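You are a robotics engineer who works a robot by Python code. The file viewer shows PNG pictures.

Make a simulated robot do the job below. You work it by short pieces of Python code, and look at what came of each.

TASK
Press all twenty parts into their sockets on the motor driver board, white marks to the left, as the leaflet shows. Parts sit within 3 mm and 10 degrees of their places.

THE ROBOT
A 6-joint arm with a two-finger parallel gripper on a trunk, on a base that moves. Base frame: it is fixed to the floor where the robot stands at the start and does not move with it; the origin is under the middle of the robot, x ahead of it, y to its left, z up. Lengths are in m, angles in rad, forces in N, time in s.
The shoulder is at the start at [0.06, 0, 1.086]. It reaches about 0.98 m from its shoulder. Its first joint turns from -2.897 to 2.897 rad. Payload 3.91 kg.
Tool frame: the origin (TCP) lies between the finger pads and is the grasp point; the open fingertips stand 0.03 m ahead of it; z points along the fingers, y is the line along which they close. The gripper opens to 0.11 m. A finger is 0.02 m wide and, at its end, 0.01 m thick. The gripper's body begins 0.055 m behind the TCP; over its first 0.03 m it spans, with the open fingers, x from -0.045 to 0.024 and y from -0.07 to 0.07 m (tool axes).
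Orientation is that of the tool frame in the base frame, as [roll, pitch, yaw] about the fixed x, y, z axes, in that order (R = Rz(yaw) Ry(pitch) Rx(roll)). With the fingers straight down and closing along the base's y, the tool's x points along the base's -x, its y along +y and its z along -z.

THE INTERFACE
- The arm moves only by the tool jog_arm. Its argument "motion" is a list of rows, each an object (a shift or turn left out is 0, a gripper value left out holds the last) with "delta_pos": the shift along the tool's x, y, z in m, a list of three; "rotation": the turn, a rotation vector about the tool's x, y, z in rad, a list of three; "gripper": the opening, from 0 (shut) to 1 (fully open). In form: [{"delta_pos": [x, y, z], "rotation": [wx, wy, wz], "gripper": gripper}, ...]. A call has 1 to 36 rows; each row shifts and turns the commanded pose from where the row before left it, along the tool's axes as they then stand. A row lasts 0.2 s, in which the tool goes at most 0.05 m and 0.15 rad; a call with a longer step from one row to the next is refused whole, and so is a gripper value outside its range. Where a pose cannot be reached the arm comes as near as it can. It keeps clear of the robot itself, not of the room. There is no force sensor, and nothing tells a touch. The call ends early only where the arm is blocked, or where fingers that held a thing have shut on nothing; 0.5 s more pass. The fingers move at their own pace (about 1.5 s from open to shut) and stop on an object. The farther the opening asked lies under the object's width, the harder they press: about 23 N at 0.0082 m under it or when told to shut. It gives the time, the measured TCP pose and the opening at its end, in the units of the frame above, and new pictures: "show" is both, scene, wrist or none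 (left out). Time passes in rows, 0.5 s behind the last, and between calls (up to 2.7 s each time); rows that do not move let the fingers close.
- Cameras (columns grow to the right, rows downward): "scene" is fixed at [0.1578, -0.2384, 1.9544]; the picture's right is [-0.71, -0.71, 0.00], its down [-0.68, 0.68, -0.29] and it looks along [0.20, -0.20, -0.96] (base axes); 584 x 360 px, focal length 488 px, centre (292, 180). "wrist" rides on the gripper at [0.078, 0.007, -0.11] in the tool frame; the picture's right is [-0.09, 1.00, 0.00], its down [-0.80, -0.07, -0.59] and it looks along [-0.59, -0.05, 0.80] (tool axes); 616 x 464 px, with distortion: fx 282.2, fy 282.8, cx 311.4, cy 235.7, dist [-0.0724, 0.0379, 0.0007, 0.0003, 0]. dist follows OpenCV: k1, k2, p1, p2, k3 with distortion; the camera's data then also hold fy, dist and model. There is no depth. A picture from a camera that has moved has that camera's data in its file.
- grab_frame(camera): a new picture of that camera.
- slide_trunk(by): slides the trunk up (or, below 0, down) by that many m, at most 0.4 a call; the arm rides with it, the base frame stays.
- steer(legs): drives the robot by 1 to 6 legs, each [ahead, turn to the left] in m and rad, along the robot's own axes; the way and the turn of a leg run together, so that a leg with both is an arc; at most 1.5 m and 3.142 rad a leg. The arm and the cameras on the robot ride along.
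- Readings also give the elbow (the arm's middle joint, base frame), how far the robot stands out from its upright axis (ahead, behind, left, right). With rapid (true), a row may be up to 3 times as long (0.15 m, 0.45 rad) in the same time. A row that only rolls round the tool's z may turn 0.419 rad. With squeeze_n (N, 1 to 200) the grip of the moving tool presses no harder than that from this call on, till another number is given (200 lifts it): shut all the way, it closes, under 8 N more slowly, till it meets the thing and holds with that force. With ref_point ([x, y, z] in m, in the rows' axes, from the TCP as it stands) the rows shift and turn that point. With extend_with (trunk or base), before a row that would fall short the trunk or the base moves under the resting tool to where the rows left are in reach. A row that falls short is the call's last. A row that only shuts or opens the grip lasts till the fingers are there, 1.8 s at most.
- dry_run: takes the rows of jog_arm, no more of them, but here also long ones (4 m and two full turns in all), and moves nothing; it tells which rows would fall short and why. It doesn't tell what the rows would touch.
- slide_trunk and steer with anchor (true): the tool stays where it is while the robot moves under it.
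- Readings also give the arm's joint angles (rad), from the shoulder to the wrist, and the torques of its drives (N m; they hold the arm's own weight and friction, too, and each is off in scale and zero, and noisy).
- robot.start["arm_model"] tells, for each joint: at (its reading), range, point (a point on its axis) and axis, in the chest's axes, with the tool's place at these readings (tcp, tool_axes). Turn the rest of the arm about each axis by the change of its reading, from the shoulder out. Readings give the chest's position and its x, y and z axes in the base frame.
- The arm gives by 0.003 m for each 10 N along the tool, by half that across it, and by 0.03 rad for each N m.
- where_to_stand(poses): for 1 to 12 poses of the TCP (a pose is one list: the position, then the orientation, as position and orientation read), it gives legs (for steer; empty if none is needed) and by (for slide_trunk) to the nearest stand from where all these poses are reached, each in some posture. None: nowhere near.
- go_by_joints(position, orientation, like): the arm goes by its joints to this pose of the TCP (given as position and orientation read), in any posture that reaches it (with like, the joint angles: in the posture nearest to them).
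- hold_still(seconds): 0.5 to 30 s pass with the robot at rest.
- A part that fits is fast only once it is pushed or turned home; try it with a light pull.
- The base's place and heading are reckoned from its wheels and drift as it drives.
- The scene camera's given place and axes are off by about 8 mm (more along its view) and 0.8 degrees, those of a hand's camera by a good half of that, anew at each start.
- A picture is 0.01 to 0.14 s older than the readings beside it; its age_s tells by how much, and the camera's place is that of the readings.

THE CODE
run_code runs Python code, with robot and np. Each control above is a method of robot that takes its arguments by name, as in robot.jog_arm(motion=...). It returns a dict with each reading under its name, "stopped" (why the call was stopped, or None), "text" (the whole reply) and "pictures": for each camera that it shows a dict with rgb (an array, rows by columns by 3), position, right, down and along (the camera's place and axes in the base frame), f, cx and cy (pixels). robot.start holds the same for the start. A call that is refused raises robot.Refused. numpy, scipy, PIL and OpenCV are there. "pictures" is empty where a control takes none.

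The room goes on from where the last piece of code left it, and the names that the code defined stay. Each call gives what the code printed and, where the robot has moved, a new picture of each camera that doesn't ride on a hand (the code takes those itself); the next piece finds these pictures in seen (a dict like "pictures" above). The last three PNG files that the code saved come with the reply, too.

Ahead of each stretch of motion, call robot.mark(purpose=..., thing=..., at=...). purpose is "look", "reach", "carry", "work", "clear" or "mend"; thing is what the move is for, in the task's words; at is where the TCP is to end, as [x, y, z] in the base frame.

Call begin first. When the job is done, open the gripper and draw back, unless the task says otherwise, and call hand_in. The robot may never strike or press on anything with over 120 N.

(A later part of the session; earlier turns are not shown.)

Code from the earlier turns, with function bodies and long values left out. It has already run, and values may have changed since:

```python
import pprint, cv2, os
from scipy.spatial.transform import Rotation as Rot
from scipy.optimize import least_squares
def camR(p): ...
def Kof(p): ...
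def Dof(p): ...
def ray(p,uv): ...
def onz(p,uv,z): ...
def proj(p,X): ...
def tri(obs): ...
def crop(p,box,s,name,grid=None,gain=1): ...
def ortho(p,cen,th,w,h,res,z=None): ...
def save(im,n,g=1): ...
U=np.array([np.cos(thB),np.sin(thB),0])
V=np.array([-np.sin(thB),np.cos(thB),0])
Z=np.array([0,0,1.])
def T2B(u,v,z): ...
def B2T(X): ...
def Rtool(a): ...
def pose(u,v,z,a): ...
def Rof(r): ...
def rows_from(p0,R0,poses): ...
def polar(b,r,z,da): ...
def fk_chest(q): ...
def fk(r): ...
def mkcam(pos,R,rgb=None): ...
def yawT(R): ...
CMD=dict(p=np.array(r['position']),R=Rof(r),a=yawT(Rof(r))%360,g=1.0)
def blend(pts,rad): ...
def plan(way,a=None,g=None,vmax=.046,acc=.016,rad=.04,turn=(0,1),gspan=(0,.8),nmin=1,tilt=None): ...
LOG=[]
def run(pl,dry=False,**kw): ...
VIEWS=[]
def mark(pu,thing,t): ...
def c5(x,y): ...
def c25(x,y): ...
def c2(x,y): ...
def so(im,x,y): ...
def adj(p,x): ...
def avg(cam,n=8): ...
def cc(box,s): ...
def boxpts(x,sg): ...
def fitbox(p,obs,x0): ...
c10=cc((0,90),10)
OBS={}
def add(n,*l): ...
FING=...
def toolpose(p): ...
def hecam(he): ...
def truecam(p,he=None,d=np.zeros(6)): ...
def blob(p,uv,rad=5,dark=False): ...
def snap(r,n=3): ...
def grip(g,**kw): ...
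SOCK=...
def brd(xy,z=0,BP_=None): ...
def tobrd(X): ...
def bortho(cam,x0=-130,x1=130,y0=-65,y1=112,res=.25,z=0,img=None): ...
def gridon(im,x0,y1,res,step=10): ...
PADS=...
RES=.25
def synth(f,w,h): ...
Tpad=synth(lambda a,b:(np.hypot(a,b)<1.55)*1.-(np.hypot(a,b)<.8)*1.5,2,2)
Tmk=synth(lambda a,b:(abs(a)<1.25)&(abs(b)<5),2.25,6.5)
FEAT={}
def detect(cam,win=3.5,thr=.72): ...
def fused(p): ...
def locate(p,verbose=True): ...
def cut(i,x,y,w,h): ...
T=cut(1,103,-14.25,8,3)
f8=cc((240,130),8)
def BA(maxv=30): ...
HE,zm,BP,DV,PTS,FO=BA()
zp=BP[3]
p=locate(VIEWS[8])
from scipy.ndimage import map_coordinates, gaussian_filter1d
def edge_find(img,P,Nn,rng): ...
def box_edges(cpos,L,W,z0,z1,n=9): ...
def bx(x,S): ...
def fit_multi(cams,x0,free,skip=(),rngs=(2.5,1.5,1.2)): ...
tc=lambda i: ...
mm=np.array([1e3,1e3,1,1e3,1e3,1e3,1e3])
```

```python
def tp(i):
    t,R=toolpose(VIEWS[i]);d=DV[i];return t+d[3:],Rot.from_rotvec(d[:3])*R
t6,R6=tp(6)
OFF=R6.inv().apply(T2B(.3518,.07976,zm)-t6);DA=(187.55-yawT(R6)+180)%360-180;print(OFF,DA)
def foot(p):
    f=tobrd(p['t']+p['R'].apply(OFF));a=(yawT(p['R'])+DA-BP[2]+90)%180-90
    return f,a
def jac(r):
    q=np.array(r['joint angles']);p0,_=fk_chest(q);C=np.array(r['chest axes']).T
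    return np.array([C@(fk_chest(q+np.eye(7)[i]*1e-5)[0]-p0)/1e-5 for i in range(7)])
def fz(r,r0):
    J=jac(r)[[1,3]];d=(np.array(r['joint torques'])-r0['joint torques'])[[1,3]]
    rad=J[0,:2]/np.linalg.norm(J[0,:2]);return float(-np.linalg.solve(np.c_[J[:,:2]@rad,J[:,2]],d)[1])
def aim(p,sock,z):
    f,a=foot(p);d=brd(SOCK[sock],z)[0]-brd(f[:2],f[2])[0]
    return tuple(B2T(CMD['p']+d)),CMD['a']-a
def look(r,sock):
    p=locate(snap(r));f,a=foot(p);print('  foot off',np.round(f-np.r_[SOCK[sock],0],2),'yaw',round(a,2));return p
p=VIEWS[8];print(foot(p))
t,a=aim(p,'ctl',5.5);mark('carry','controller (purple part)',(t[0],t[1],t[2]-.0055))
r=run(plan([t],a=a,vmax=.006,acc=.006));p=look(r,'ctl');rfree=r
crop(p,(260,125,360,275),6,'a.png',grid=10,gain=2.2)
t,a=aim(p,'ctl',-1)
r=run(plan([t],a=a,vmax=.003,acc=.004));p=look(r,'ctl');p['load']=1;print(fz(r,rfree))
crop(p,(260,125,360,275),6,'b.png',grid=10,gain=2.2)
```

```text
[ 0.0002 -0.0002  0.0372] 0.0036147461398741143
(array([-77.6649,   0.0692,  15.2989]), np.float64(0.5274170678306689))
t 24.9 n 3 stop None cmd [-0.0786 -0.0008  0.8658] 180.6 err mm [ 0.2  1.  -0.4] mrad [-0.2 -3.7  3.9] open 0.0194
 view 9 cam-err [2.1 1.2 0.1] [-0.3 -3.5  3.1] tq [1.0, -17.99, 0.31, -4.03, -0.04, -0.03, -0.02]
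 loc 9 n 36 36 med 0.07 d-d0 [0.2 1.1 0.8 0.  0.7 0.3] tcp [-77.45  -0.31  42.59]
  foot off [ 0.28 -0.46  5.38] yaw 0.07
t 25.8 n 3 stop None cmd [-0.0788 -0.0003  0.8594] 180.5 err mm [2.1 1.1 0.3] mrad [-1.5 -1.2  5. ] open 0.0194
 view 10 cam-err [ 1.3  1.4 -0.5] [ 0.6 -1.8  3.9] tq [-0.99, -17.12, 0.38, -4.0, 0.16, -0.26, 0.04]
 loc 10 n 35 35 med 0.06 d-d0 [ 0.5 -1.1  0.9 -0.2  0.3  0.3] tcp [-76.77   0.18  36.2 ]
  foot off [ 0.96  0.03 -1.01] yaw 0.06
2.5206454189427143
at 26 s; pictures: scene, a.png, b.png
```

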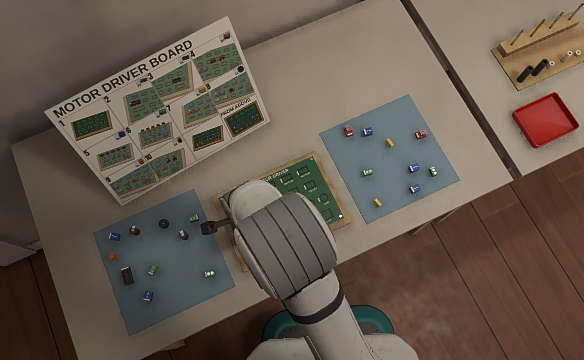

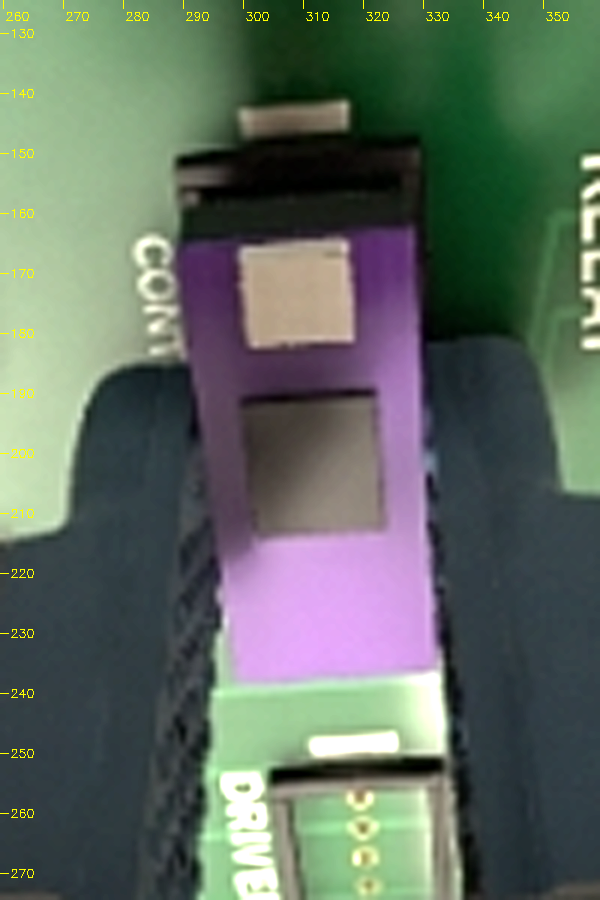

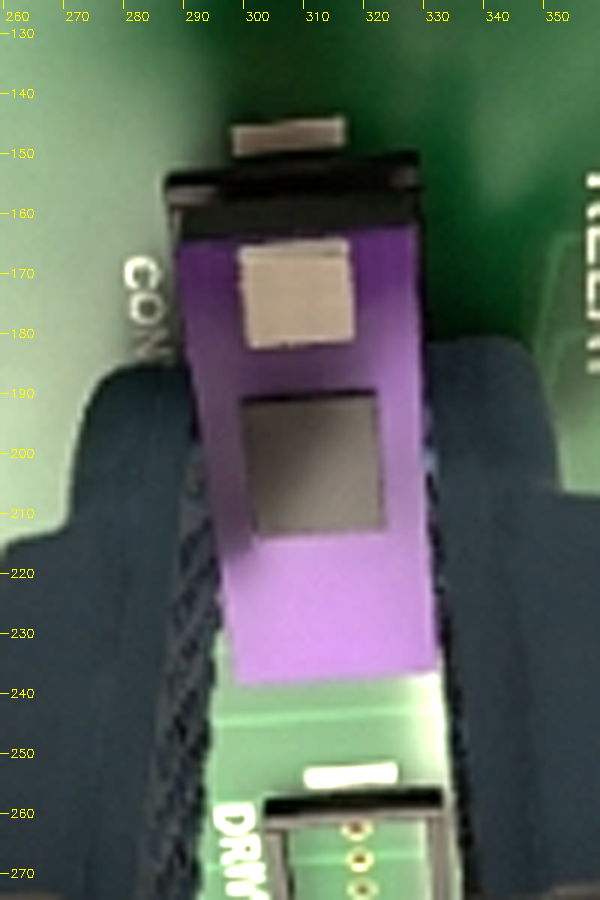

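```python
c=B2T(CMD['p']);t=(c[0]+.0013,c[1],c[2]-.007)
mark('work','controller (purple part)',t)
r=run(plan([t],vmax=.003,acc=.004));p=look(r,'ctl');p['load']=1;print(fz(r,rfree))
crop(p,(260,125,360,275),6,'a.png',grid=10,gain=2.2)
```

```text
t 26.6 n 3 stop None cmd [-0.0775 -0.0003  0.8524] 180.5 err mm [0.1 0.7 6.3] mrad [-2.1 -3.1  5. ] open 0.0194
 view 11 cam-err [0.2 0.8 5.9] [-0.9 -1.7  3.8] tq [0.69, -10.08, 0.25, -1.59, -0.01, -0.29, 0.05]
 loc 11 n 35 35 med 0.08 d-d0 [ 0.6 -0.2  1.3 -0.  -0.2  0. ] tcp [-76.61   0.09  35.17]
  foot off [ 1.15 -0.05 -2.05] yaw 0.08
20.21059732963036
at 27 s; pictures: scene, a.png
```

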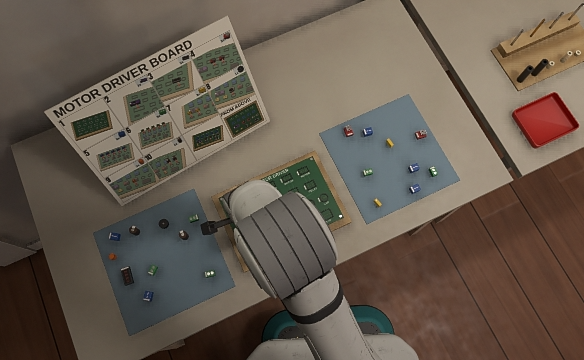

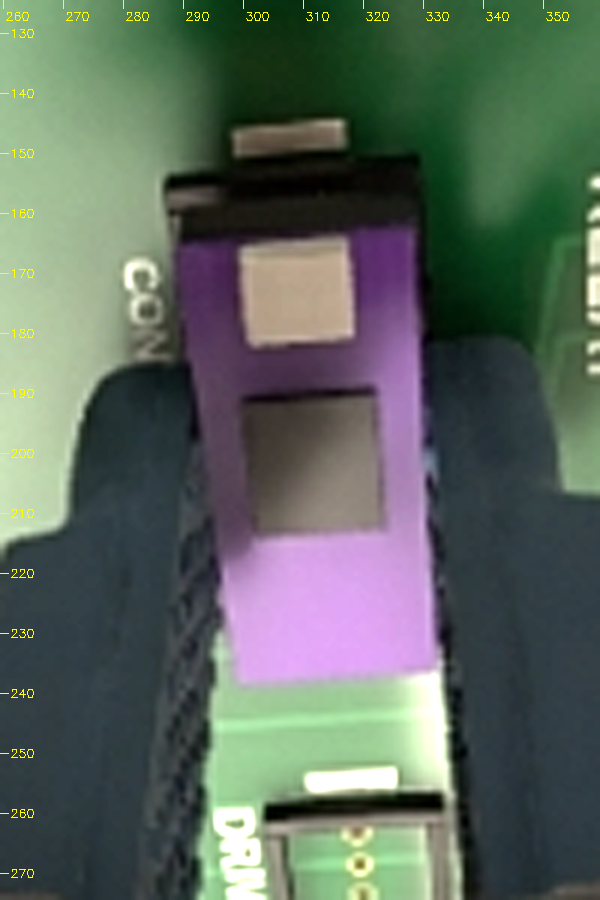

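```python
c=B2T(CMD['p']);t=(c[0],c[1],c[2]+.006+.002)
mark('work','controller (purple part)',t)
r=run(plan([t],vmax=.005,acc=.008));p=look(r,'ctl');p['load']=1;print(fz(r,rfree))
crop(p,(260,125,360,275),6,'a.png',grid=10,gain=2.2)
```

```text
t 27.4 n 2 stop None cmd [-0.0775 -0.0003  0.8604] 180.5 err mm [ 1.6  0.7 -0.8] mrad [-0.2 -3.7  5. ] open 0.0194
PICTURES DIFFER 25.32
 view 12 cam-err [ 1.   1.7 -0.4] [ 1.6 -3.7  3.1] tq [1.0, -16.86, 0.3, -3.06, -0.04, -0.11, -0.04]
 loc 12 n 35 35 med 0.07 d-d0 [-0.   1.1  1.4  0.2  1.  -0.5] tcp [-76.62   0.27  35.99]
  foot off [ 1.09  0.11 -1.22] yaw 0.07
2.134552919291707
at 27 s; pictures: scene, a.png
```

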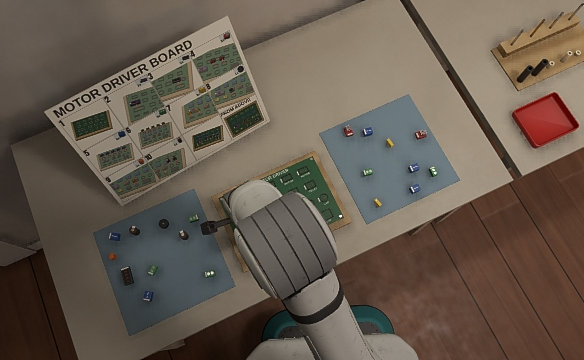

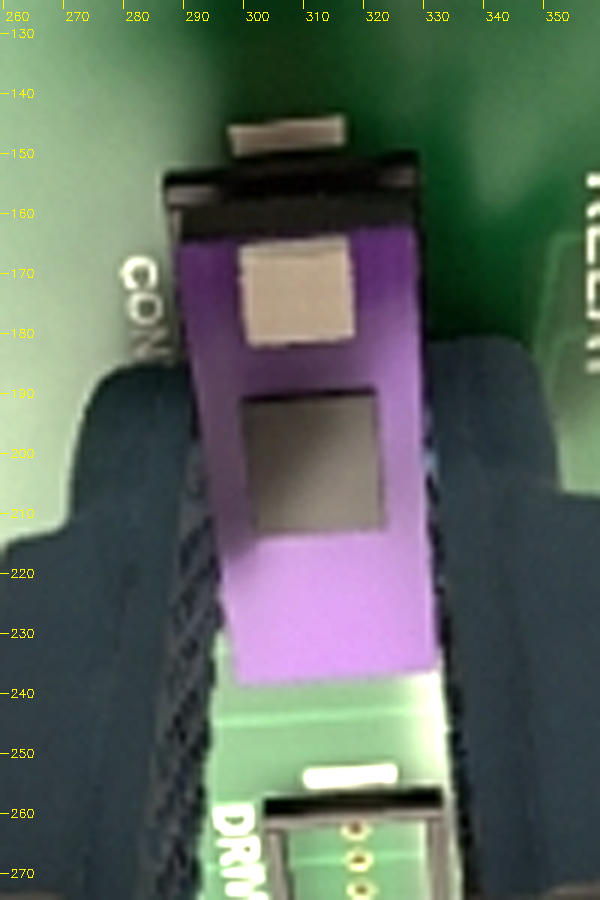

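```python
c=B2T(CMD['p']);t=(c[0],c[1],c[2]+.002)
mark('work','controller (purple part)',t)
r=run(plan([t],vmax=.005,acc=.008));p=look(r,'ctl');p['load']=1;print(fz(r,rfree))
crop(p,(260,125,360,275),6,'a.png',grid=10,gain=2.2)
```

```text
t 27.9 n 1 stop None cmd [-0.0775 -0.0003  0.8624] 180.5 err mm [ 0.8  0.8 -0. ] mrad [-0.2 -3.7  5. ] open 0.0194
 view 13 cam-err [-0.6  1.1 -0.6] [ 1.5 -2.4  5.3] tq [0.85, -17.85, 0.17, -3.5, -0.07, 0.01, 0.0]
 loc 13 n 36 36 med 0.08 d-d0 [ 0.1 -0.3  0.  -0.1 -0.3 -0.4] tcp [-76.54   0.21  38.29]
  foot off [1.15 0.08 1.08] yaw 0.05
-0.2326356902720244
at 28 s; pictures: scene, a.png
```

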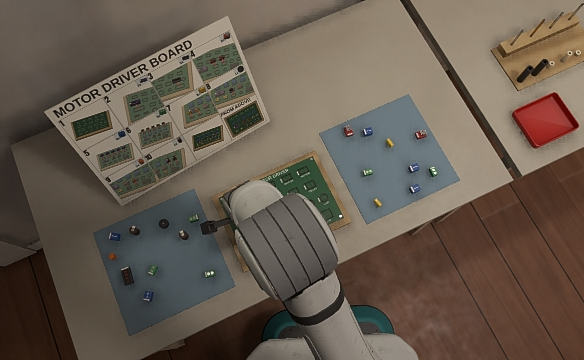

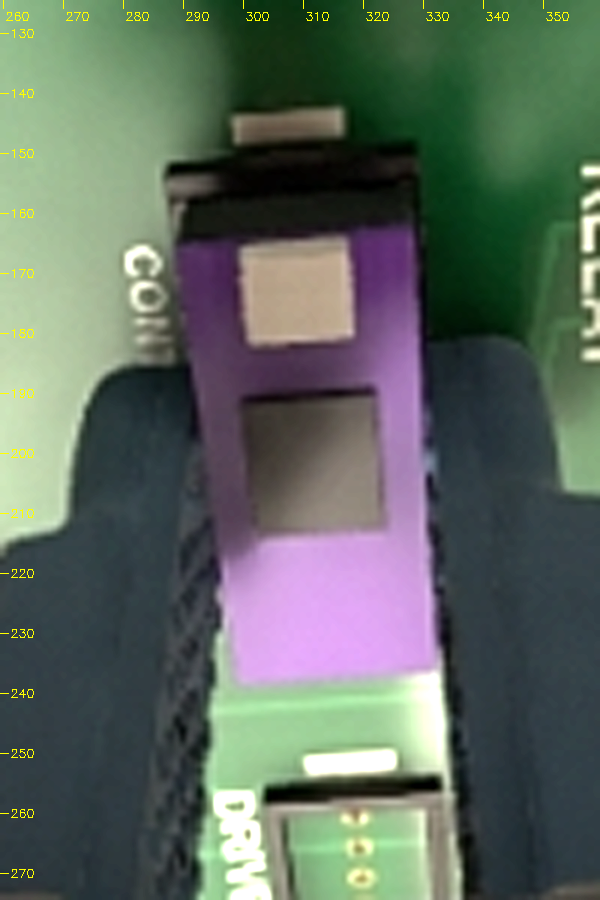

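```python
ims=[]
def lab(im,s): 
    im=np.clip(im*2.,0,255).astype(np.uint8);cv2.putText(im,s,(30,im.shape[0]-8),0,.5,(255,255,0));return im
for i in (0,7,8,11):
    p=locate(VIEWS[i],False);cam=truecam(p,d=p['d']);cp=tobrd(cam['position'])
    a,_=bortho(cam,-64,-24,28,56,.07);a=gridon(lab(a,f'{i} cam {np.round(cp)}'),-64,56,.07,5)
    b,_=bortho(cam,-112,-48,-14,14,.07);b=gridon(lab(b,''),-112,14,.07,5)
    ims.append(np.hstack([a,b]))
save(np.vstack(ims),'a.png')
ims=[]
for i in (8,9,13,10,11,12):
    c=cv2.resize(VIEWS[i]['rgbf'][140:172,280:338],None,fx=13,fy=13,interpolation=cv2.INTER_CUBIC);ims.append(lab(c*2,str(i)))
save(np.vstack([np.hstack(ims[j:j+2]) for j in(0,2,4)]),'b.png')
```

```text
at 28 s; pictures: a.png, b.png
```

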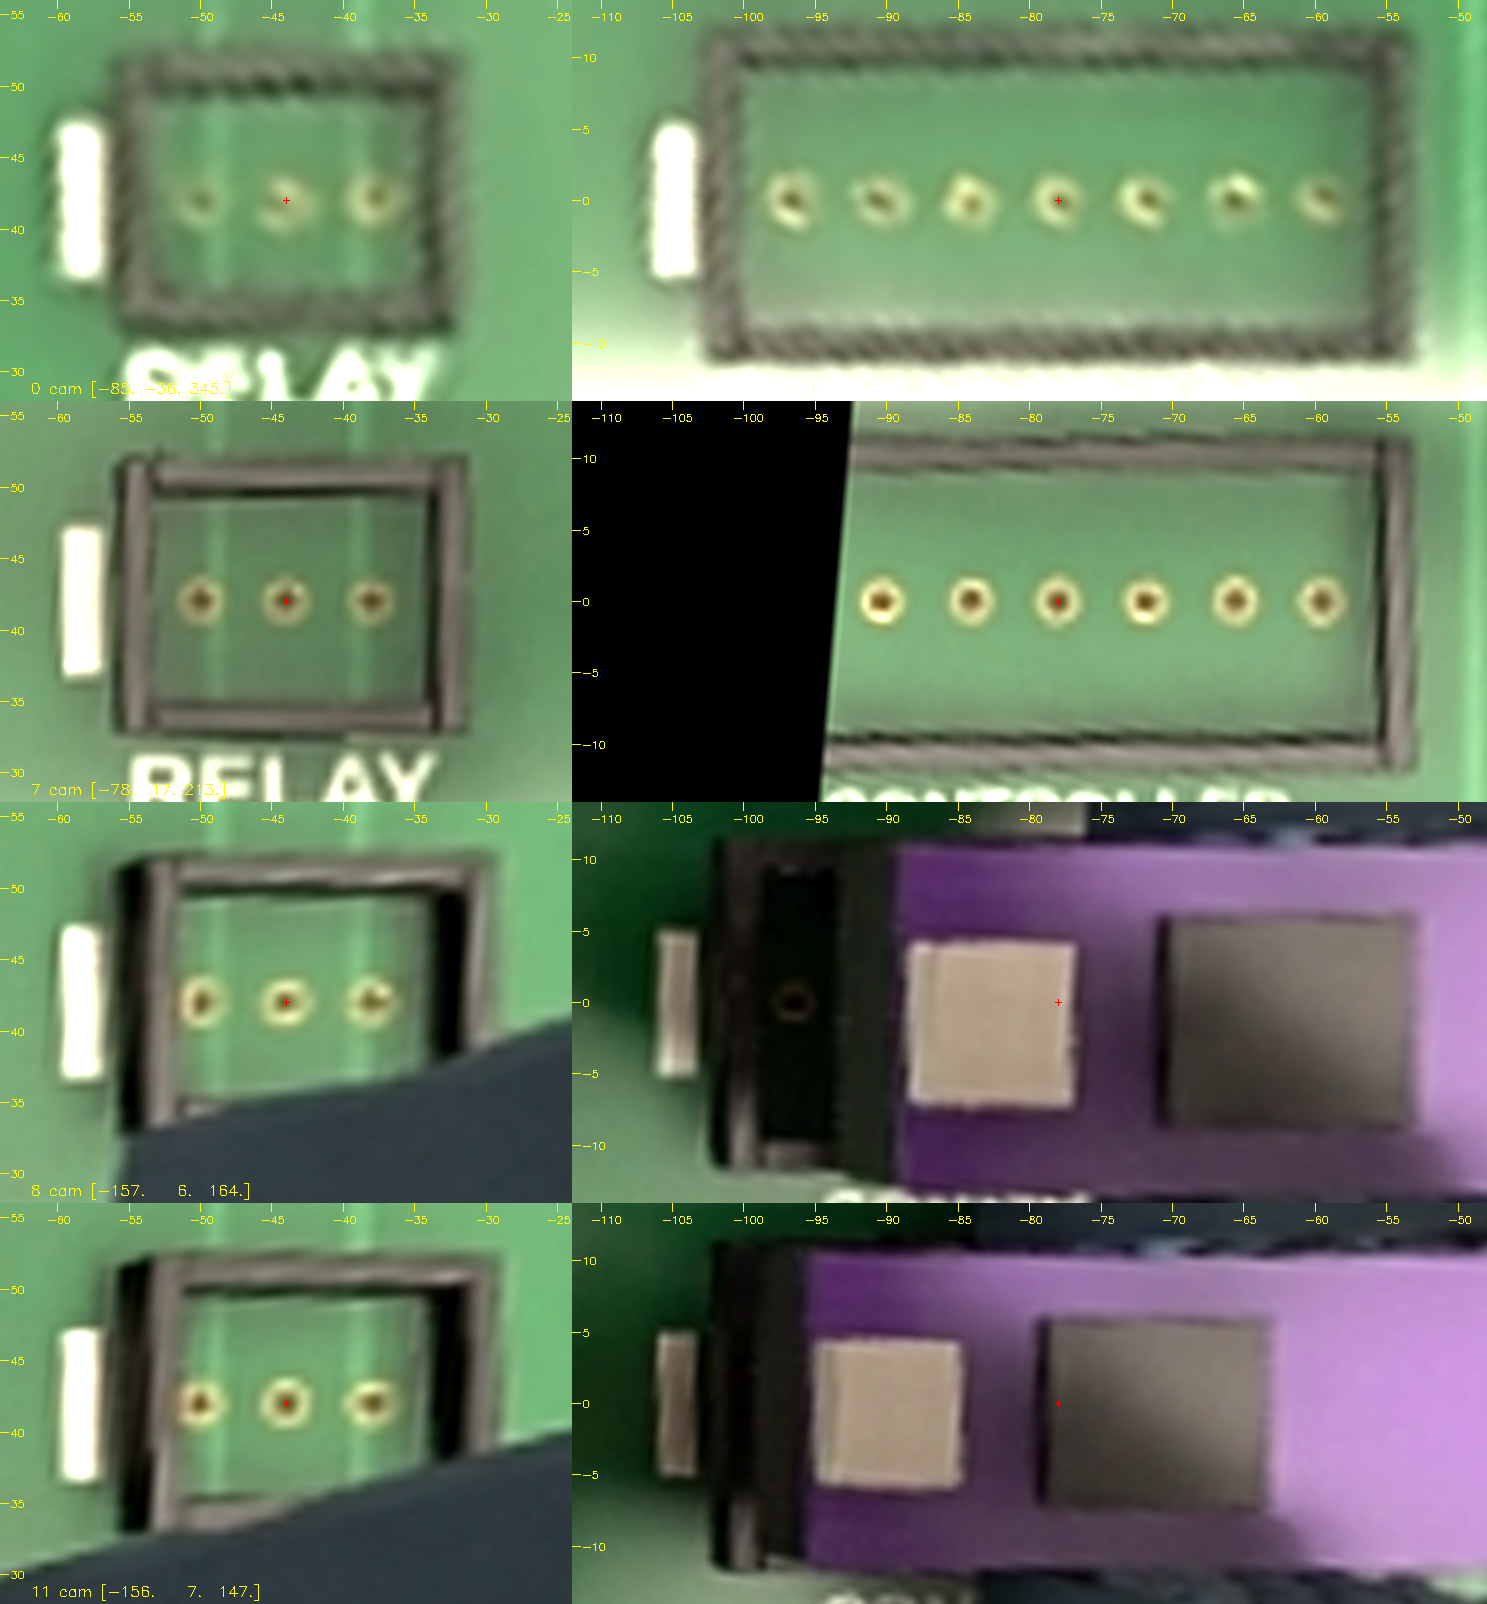

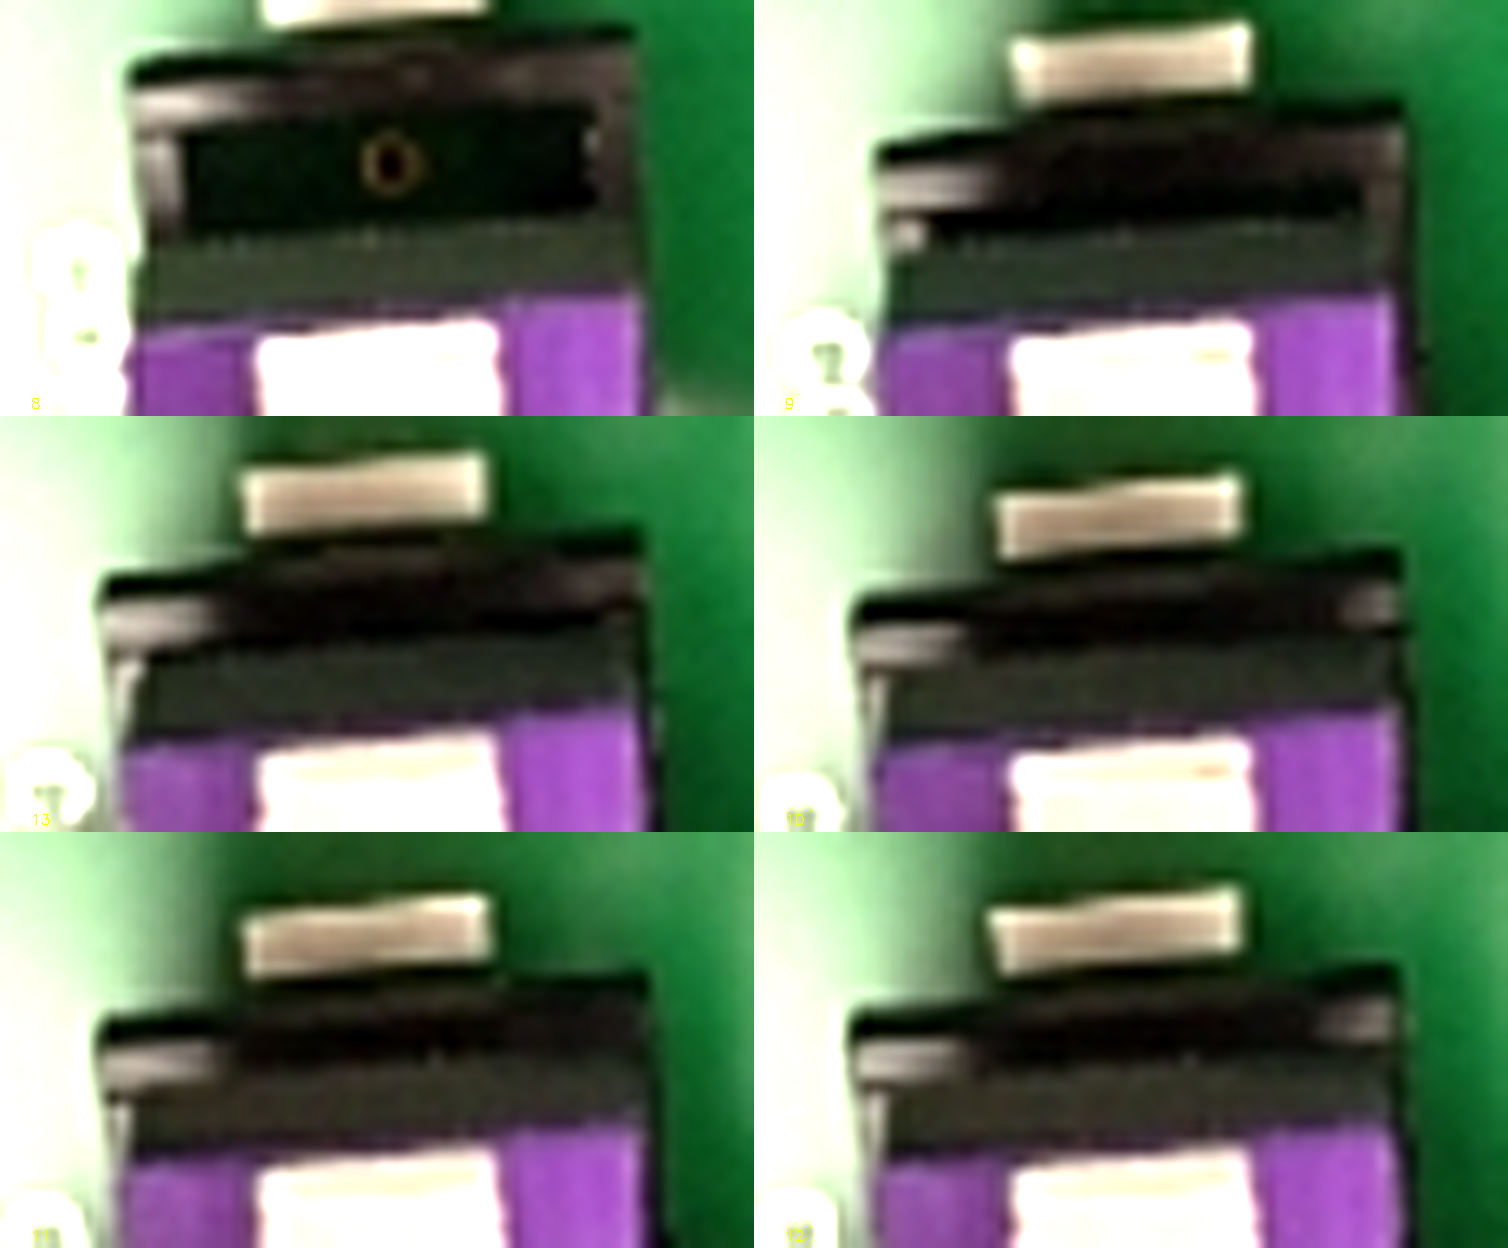

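```python
def partfit(cam,pts,x0):
    def P(x):
        u,v,a,L,W,zb,zf,d=x;o=[]
        for (sx,sy,k),_ in pts:
            o.append(bx([u,v,a,L-2*d*(k==2),W-2*d*(k==2),0,1],[(sx,sy,[x0[-1],zb,zf][k])])[0])
        return np.array(o)
    s=least_squares(lambda x:(proj(cam,P(x))-[q[1] for q in pts]).ravel(),x0[:-1],x_scale=[1e-3,1e-3,1]+[1e-3]*5);return np.round(s.x*([1e3,1e3,1]+[1e3]*5),2),np.abs(s.fun).max()
print(partfit(tc(2),[((1,1,0),c10(114,256)),((1,-1,0),c10(392,250)),((-1,-1,0),c10(603,604)),((-1,1,0),c10(367,620)),((1,-1,1),c10(592,185)),((-1,-1,1),c10(775,522)),((1,1,1),c10(335,198)),((1,-1,2),c10(624,194)),((-1,-1,2),c10(789,496))],[.3375,-.019,177,.02,.015,.004,0,.001,.0205]))
print(partfit(tc(2),[((1,1,0),c10(548,950)),((1,-1,0),c10(648,1111)),((-1,-1,0),c10(365,1130)),((-1,1,0),c10(237,966)),((1,1,1),c10(675,870)),((1,-1,1),c10(770,1025)),((-1,1,1),c10(385,888)),((1,1,2),c10(699,870)),((1,-1,2),c10(781,1004))],[.377,-.0468,87,.021,.012,.004,0,.001,.0175]))
crop(VIEWS[4],(0,75,90,150),12,'a.png',grid=10,gain=2)
crop(VIEWS[5],(0,60,250,280),5,'b.png',grid=20,gain=1.6)
for i in range(8,14):
    p=VIEWS[i];print(i,np.round(tobrd(p['t'])-tobrd(p['r']['cmd']['p']),2),np.round(tobrd(p['t']),2),p['r']['joint torques'])
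g=lambda i:VIEWS[i]['rgbf'].mean(2).astype(np.float32)
for i in (7,9,10,11,12,13):
    o=[]
    for (y0,y1,x0,x1) in((163,186,295,323),(186,218,297,326)):
        w=np.eye(2,3,dtype=np.float32);cv2.findTransformECC(g(8)[y0:y1,x0:x1],g(i)[y0:y1,x0:x1],w,cv2.MOTION_TRANSLATION,(3,100,1e-6),None,1);o.append(w[:,2])
    print(i,np.round(o,2).ravel())
```

```text
(array([336.89, -18.64, 176.6 ,  20.86,  15.69,   5.22,   1.88,   0.9 ]), np.float64(0.5965208610948167))
(array([376.69, -46.01,  87.35,  21.92,  12.7 ,   4.88,   2.21,   0.77]), np.float64(0.5047257848118392))
8 [0.24 1.35 0.26] [-77.4    0.23  52.51] [0.96, -17.51, 0.27, -3.25, 0.02, -0.08, -0.07]
9 [0.52 0.88 0.14] [-77.45  -0.31  42.59] [1.0, -17.99, 0.31, -4.03, -0.04, -0.03, -0.02]
10 [1.49 0.91 0.13] [-76.77   0.18  36.2 ] [-0.99, -17.12, 0.38, -4.0, 0.16, -0.26, 0.04]
11 [0.35 0.84 6.09] [-76.61   0.09  35.17] [0.69, -10.08, 0.25, -1.59, -0.01, -0.29, 0.05]
12 [ 0.34  1.01 -1.08] [-76.62   0.27  35.99] [1.0, -16.86, 0.3, -3.06, -0.04, -0.11, -0.04]
13 [ 0.41  0.96 -0.78] [-76.54   0.21  38.29] [0.85, -17.85, 0.17, -3.5, -0.07, 0.01, 0.0]
7 [-0.18  0.16  0.85  0.09]
9 [ 0.05  0.07  0.02 -0.01]
10 [0.01 0.12 0.01 0.  ]
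11 [ 0.03 -0.11 -0.03 -0.16]
12 [ 0.01 -0.12  0.   -0.16]
13 [ 0.01 -0.11 -0.   -0.16]
at 28 s; pictures: a.png, b.png
```

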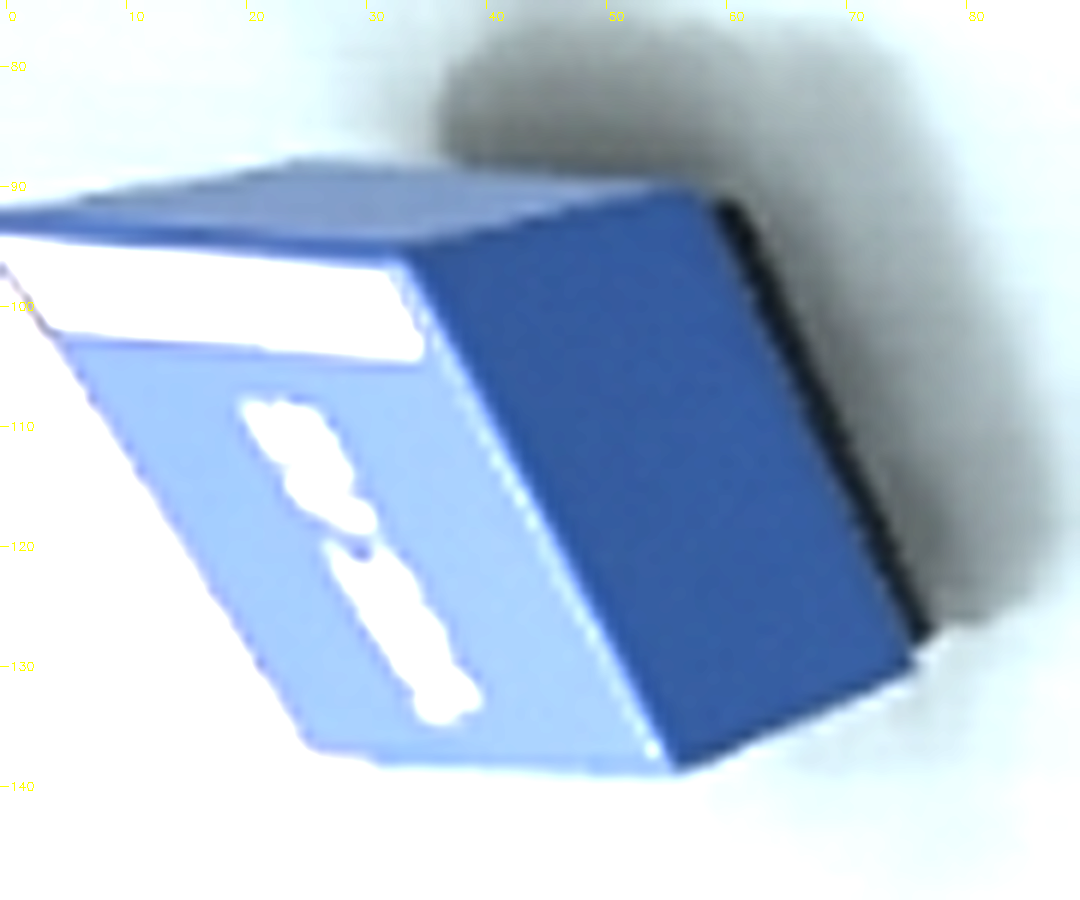

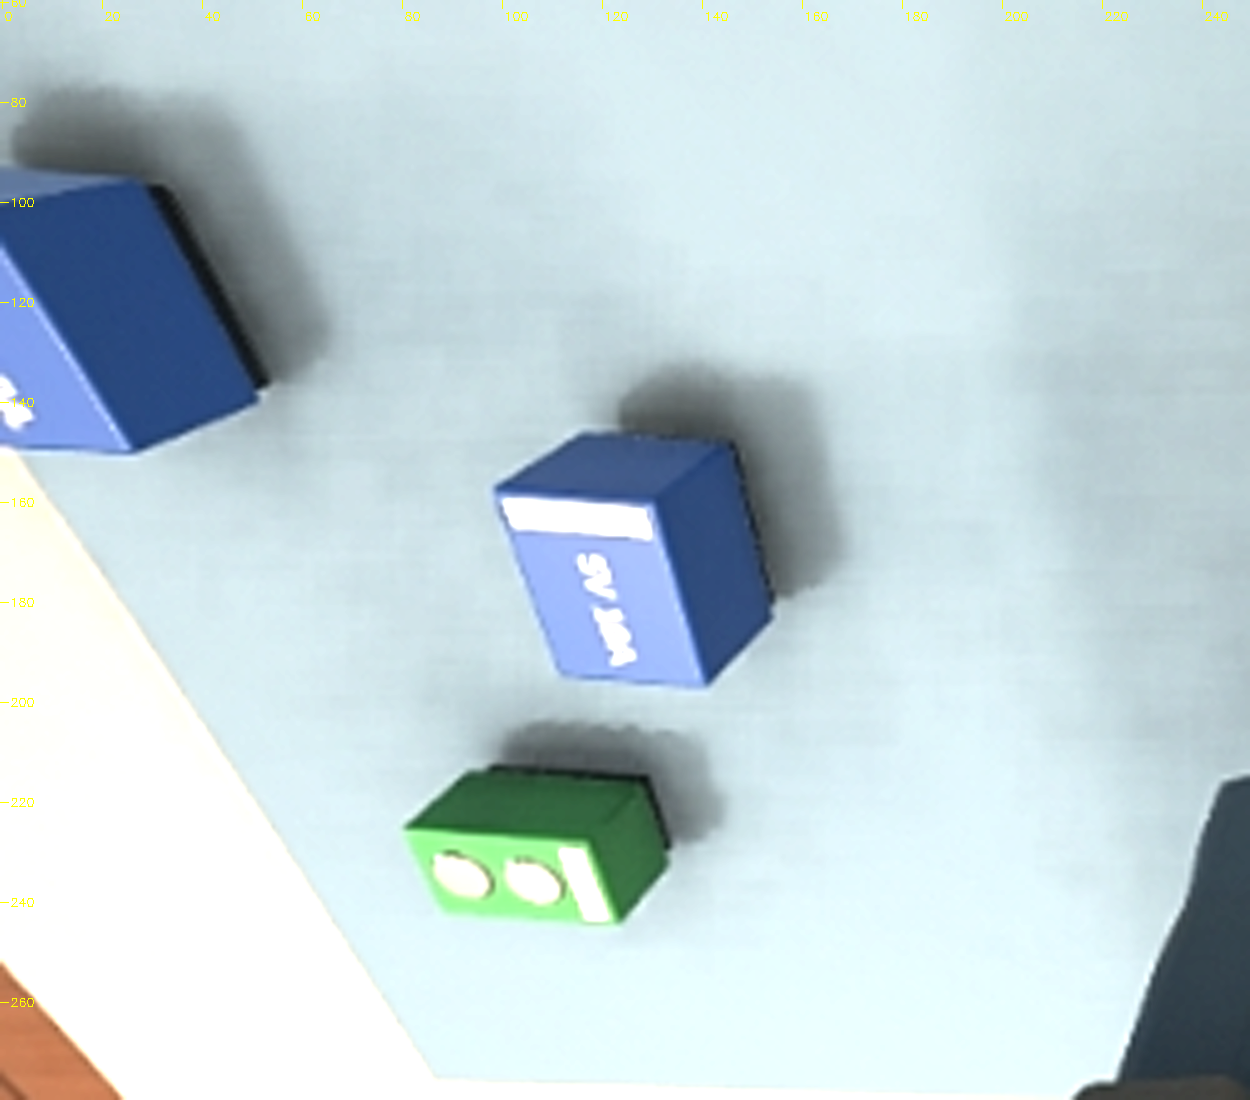

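```python
OFF=np.array([.0011,-.0002,.0352])
c=B2T(CMD['p']);zh=.8524+.006   # commanded height at which the foot met the floor
mark('mend','controller (purple part)',(c[0],c[1],zh+.016))
r=run(plan([(c[0],c[1],zh+.016)],vmax=.008,acc=.008));p=look(r,'ctl')
mark('work','controller (purple part)',(c[0],c[1],zh))
for dz in (.002,.0105):
    r=run(plan([(c[0],c[1],zh-dz)],vmax=.005,acc=.004));p=look(r,'ctl');p['load']=1;print(fz(r,rfree))
def slip(p,q,box=(163,218,297,324)):
    y0,y1,x0,x1=box;w=np.eye(2,3,dtype=np.float32)
    try: cv2.findTransformECC(p['rgbf'].mean(2).astype(np.float32)[y0:y1,x0:x1],q['rgbf'].mean(2).astype(np.float32)[y0:y1,x0:x1],w,cv2.MOTION_TRANSLATION,(3,100,1e-6),None,1)
    except cv2.error: return np.array([np.nan,np.nan])
    return np.round(w[:,2],2)
print(slip(VIEWS[13],p))
crop(p,(260,125,360,275),6,'a.png',grid=10,gain=2.2)
```

```text
t 28.8 n 3 stop None cmd [-0.0775 -0.0003  0.8744] 180.5 err mm [ 0.9 -0.4  0.7] mrad [-0.2 -3.7  5. ] open 0.0194
 view 14 cam-err [ 0.5  0.2 -1. ] [-1.  -4.7  4. ] tq [1.44, -18.06, 0.38, -3.83, -0.11, 0.1, -0.05]
 loc 14 n 39 39 med 0.07 d-d0 [ 1.3  1.5  0.5  0.9  0.3 -0.7] tcp [-76.85  -0.15  50.2 ]
  foot off [-0.   -0.27 15.  ] yaw 0.04
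t 30.0 n 5 stop None cmd [-0.0775 -0.0003  0.8564] 180.5 err mm [1.8 1.  2. ] mrad [-2.1 -3.1  5. ] open 0.0194
 view 15 cam-err [1.6 0.3 2.1] [-1.1 -2.1  4.1] tq [-0.53, -15.09, 0.04, -1.8, 0.08, 0.18, -0.01]
 loc 15 n 35 35 med 0.08 d-d0 [ 2.1 -0.1  0.4  0.6  1.   0.6] tcp [-76.36   0.17  35.65]
  foot off [0.49 0.05 0.45] yaw 0.04
5.785157983494858
t 30.9 n 3 stop None cmd [-0.0775 -0.0003  0.8479] 180.5 err mm [ 1.7  1.  10.5] mrad [-2.1 -3.1  5. ] open 0.0194
 view 16 cam-err [ 1.5  0.3 10.5] [-1.3 -1.7  3.6] tq [0.02, -5.34, 0.04, -0.81, 0.3, -0.78, -0.09]
 loc 16 n 34 34 med 0.07 d-d0 [0.4 0.2 1.4 0.5 0.9 0.1] tcp [-76.4    0.11  35.16]
  foot off [ 0.52 -0.01 -0.04] yaw 0.08
33.07994336988763
[-0.02 -0.19]
at 31 s; pictures: scene, a.png
```

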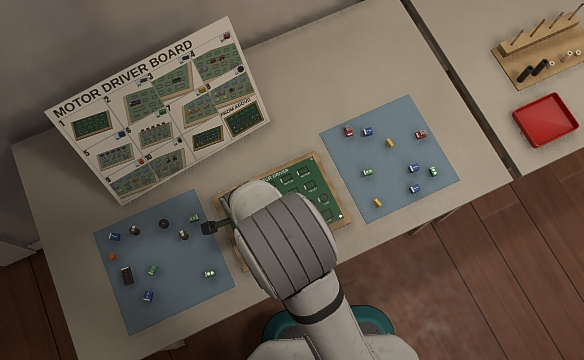

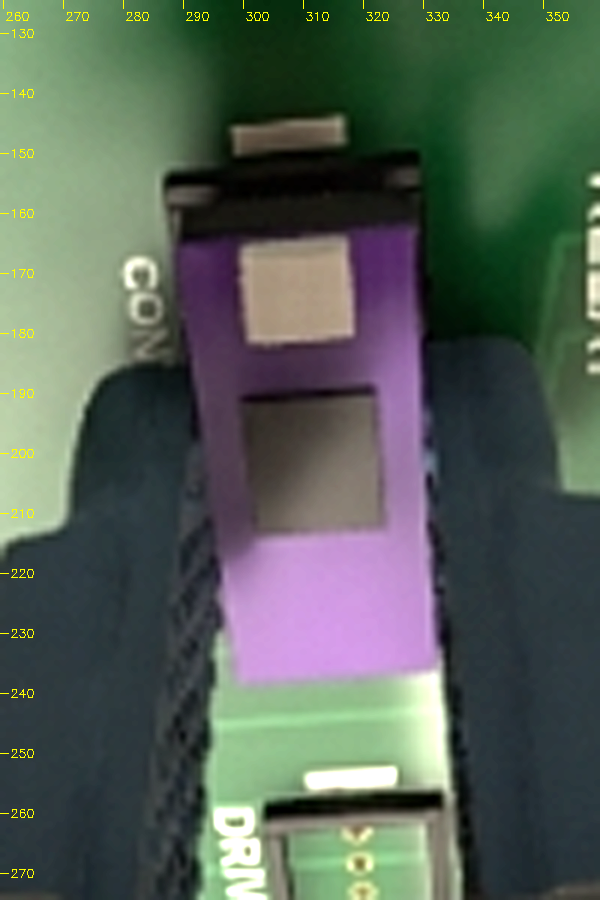

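```python
mark('work','controller (purple part)',(c[0],c[1],.8614))
r=run(plan([(c[0],c[1],.8614)],vmax=.006,acc=.006));p=look(r,'ctl');p['load']=1;print(fz(r,rfree),slip(VIEWS[16],p),np.round(tobrd(p['t'])-tobrd(CMD['p']),2))
```

```text
t 32.0 n 4 stop None cmd [-0.0775 -0.0003  0.8614] 180.5 err mm [ 1.2 -0.   0.1] mrad [-0.6 -4.7  5. ] open 0.0194
 view 17 cam-err [ 1.4 -0.1 -0.6] [-0.  -5.2  3.7] tq [-0.09, -17.18, 0.15, -2.25, -0.07, 0.34, 0.0]
 loc 17 n 36 36 med 0.07 d-d0 [ 0.5  0.8  1.2  0.8  0.9 -1.5] tcp [-76.74  -0.36  36.26]
  foot off [ 0.11 -0.42  1.06] yaw 0.07
0.20997751960321762 [ 0.03 -0.01] [ 0.22  0.39 -1.77]
at 32 s; pictures: scene
```

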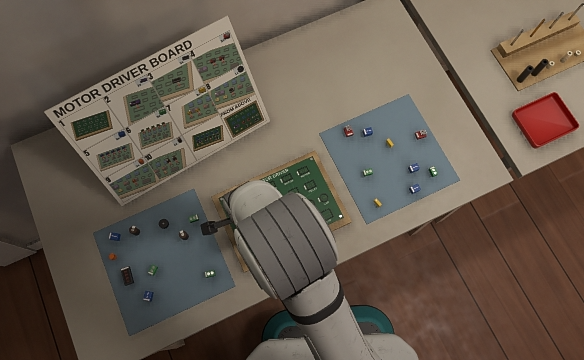

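```python
p=look(r,'ctl');p['load']=1
mark('work','controller (purple part)',(c[0],c[1],.8629))
r=run(plan([(c[0],c[1],.8629)],vmax=.006,acc=.006));p=look(r,'ctl');p['load']=1;print(fz(r,rfree),slip(VIEWS[16],p),np.round(tobrd(p['t'])-tobrd(CMD['p']),2))
print([ (x['chest position'][2]) for x in LOG[-10:]])
```

```text
view 18 cam-err [ 1.4 -0.1 -0.6] [-0.  -5.2  3.7] tq [-0.09, -17.18, 0.15, -2.25, -0.07, 0.34, 0.0]
 loc 18 n 36 36 med 0.07 d-d0 [ 0.5  0.8  1.2  0.8  0.9 -1.5] tcp [-76.74  -0.36  36.25]
  foot off [ 0.11 -0.42  1.06] yaw 0.07
t 32.4 n 1 stop None cmd [-0.0775 -0.0003  0.8629] 180.5 err mm [ 0.4  0.1 -1.4] mrad [-0.2 -3.7  5. ] open 0.0194
 view 19 cam-err [ 0.7  0.4 -0.8] [ 0.2 -3.1  2.2] tq [1.31, -17.76, 0.35, -3.95, -0.02, 0.06, -0.03]
 loc 19 n 36 36 med 0.08 d-d0 [ 0.5  0.7  1.7  0.2  0.2 -0.3] tcp [-76.72  -0.41  38.09]
  foot off [ 0.13 -0.52  2.89] yaw 0.06
0.5809232485959077 [0.03 0.02] [ 0.24  0.34 -1.44]
[1.0864, 1.0864, 1.0878, 1.0856, 1.0858, 1.0858, 1.0859, 1.0875, 1.087, 1.0872]
at 32 s; pictures: scene
```

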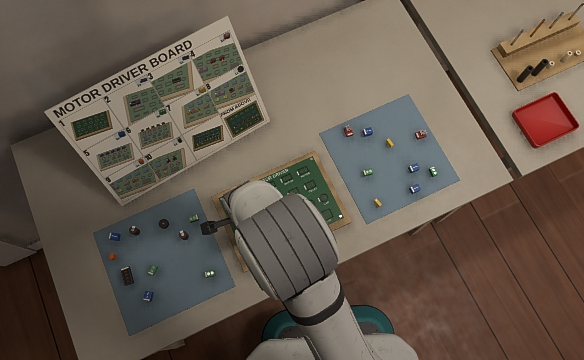

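```python
mark('mend','controller (purple part)',(c[0],c[1],zh+.004))
c=B2T(CMD['p'])+[.0003,0,0]
r=run(plan([(c[0],c[1],zh+.001)],vmax=.004,acc=.006));p0=look(r,'ctl');p0['load']=1
r=grip(.026);p=look(r,'ctl');print(slip(p0,p))
crop(p,(260,125,360,275),6,'a.png',grid=10,gain=2.2)
def partB(p,x0,free=(0,1,2,3,4),skip=('bx1',)):
    t=B2T(brd(x0[:2])[0]);x,e=fit_multi([truecam(p,d=p['d'])],[t[0],t[1],x0[2]+BP[2],x0[3]/1e3,x0[4]/1e3,zp-zm+x0[5]/1e3,zp-zm+x0[6]/1e3],free,skip)
    return np.round(np.r_[tobrd(T2B(x[0],x[1],0))[:2],x[2]-BP[2],x[3:5]*1e3,(x[5:]+zm-zp)*1e3],2)
for q in (VIEWS[10],VIEWS[11],VIEWS[15],VIEWS[16],p0,p): print(q['i'],partB(q,[-78,0,180,46,20,4,14]))
```

```text
t 33.0 n 1 stop None cmd [-0.0772 -0.0003  0.8594] 180.5 err mm [1.5 1.3 0.7] mrad [-0.2 -3.7  5. ] open 0.0194
 view 20 cam-err [0.3 0.  1. ] [ 1.7 -3.2  4.6] tq [0.95, -17.03, 0.14, -3.27, -0.03, -0.09, 0.01]
 loc 20 n 35 35 med 0.08 d-d0 [-0.1  1.2  0.4  0.3  0.9 -0.9] tcp [-76.72  -0.18  35.97]
  foot off [ 0.13 -0.31  0.77] yaw 0.05
t 33.8 n 1 stop None cmd [-0.0772 -0.0003  0.8594] 180.5 err mm [1.5 1.5 0.5] mrad [-0.2 -3.7  5. ] open 0.0263
 view 21 cam-err [0.3 0.1 0.7] [ 1.7 -2.9  4.7] tq [0.98, -17.21, -0.05, -3.58, -0.11, -0.09, -0.02]
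 loc 21 n 33 33 med 0.07 d-d0 [-0.1  0.1  0.3  0.2  1.  -0.6] tcp [-76.72  -0.06  36.06]
  foot off [ 0.12 -0.16  0.86] yaw 0.05
[-0.54  0.2 ]
10 [-77.5    0.13 179.88  46.17  19.94   4.    14.  ]
11 [-78.08   0.09 180.04  45.93  19.77   4.    14.  ]
15 [-77.56   0.14 179.99  46.1   19.88   4.    14.  ]
16 [-77.92   0.12 179.89  45.95  19.75   4.    14.  ]
20 [-77.84  -0.2  179.91  46.19  19.86   4.    14.  ]
21 [-77.6   -0.22 179.95  46.3   19.77   4.    14.  ]
at 34 s; pictures: scene, a.png
```

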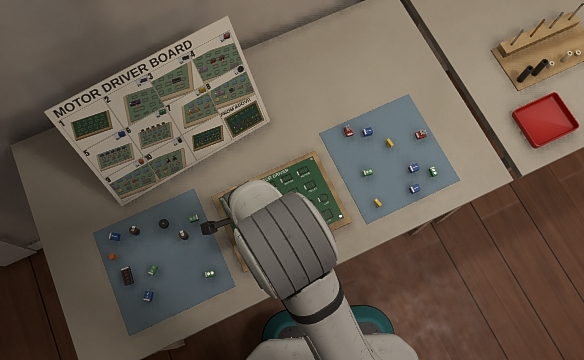

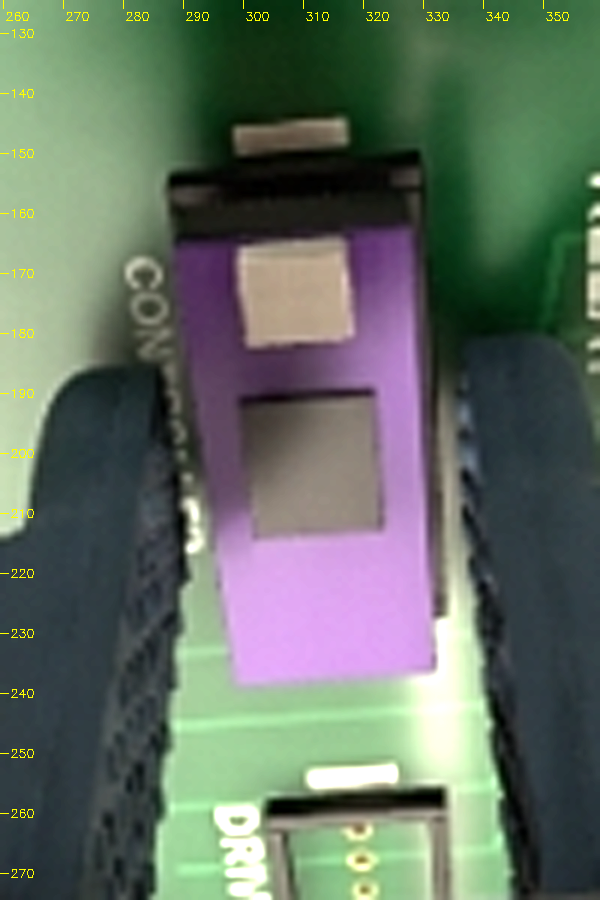

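```python
z1=zh+.004
r=run(plan([(c[0],c[1],z1)],vmax=.006,acc=.006));q=look(r,'ctl');print(partB(q,[-78,0,180,46,20,4,14]))
r=grip(0);p0=look(r,'ctl');print(partB(p0,[-78,0,180,46,20,4,14]))
mark('work','controller (purple part)',(c[0],c[1],z1-.003))
for dz in (.005,.010):
    r=run(plan([(c[0],c[1],z1-dz)],vmax=.004,acc=.005));p=look(r,'ctl');p['load']=1;print(fz(r,rfree),slip(p0,p),partB(p,[-78,0,180,46,20,4,14]))
crop(p,(260,125,360,275),6,'a.png',grid=10,gain=2.2)
```

```text
t 34.4 n 1 stop None cmd [-0.0772 -0.0003  0.8624] 180.5 err mm [ 0.9  0.5 -0.8] mrad [-0.2 -3.7  5. ] open 0.0263
 view 22 cam-err [ 1.2 -0.1 -1.6] [ 1.6 -4.   2.3] tq [0.69, -17.89, 0.04, -3.07, -0.04, 0.0, 0.02]
 loc 22 n 33 33 med 0.09 d-d0 [ 0.1 -0.3  1.6  0.8  0.6  0.2] tcp [-76.44   0.01  38.04]
  foot off [ 0.39 -0.07  2.84] yaw 0.06
[-77.6   -0.22 180.08  46.31  19.75   4.    14.  ]
t 35.2 n 1 stop None cmd [-0.0772 -0.0003  0.8624] 180.5 err mm [ 1.3 -1.   0.2] mrad [-0.2 -3.7  5. ] open 0.0193
 view 23 cam-err [0.2 1.8 0.1] [ 0.3 -4.   4.4] tq [0.58, -17.38, -0.1, -3.33, -0.16, -0.06, -0.01]
 loc 23 n 36 36 med 0.06 d-d0 [ 0.4  0.6  0.3  0.2 -0.2 -0. ] tcp [-75.77  -0.17  39.1 ]
  foot off [ 1.08 -0.27  3.91] yaw 0.04
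[-77.7   -0.17 180.07  46.27  19.89   4.    14.  ]
t 35.8 n 2 stop None cmd [-0.0772 -0.0003  0.8574] 180.5 err mm [1.9 0.7 3.4] mrad [-0.2 -3.7  5. ] open 0.0193
 view 24 cam-err [1.1 0.3 5. ] [ 1.3 -1.8  3.5] tq [-0.07, -12.88, 0.25, -3.24, 0.07, -0.47, 0.07]
 loc 24 n 36 36 med 0.08 d-d0 [-0.1  0.2  1.   0.4  0.2 -0.3] tcp [-75.49  -0.    37.93]
  foot off [ 1.36 -0.12  2.73] yaw 0.06
14.059852770580115 [-0.04 -0.08] [-78.1    0.03 180.07  45.94  19.69   4.    14.  ]
t 36.4 n 2 stop None cmd [-0.0772 -0.0003  0.8524] 180.5 err mm [1.9 0.6 8.3] mrad [-0.6 -4.7  4. ] open 0.0194
 view 25 cam-err [1.  0.8 8.7] [-2.9 -6.5  3.2] tq [-1.94, -6.8, 0.26, -0.24, 0.21, -0.42, -0.03]
 loc 25 n 36 36 med 0.08 d-d0 [0.7 0.3 1.5 0.1 0.3 0.4] tcp [-75.49  -0.1   37.88]
  foot off [ 1.38 -0.11  2.68] yaw 0.05
28.217928271545063 [0.07 0.02] [-78.06   0.02 179.85  45.97  19.65   4.    14.  ]
at 36 s; pictures: scene, a.png
```

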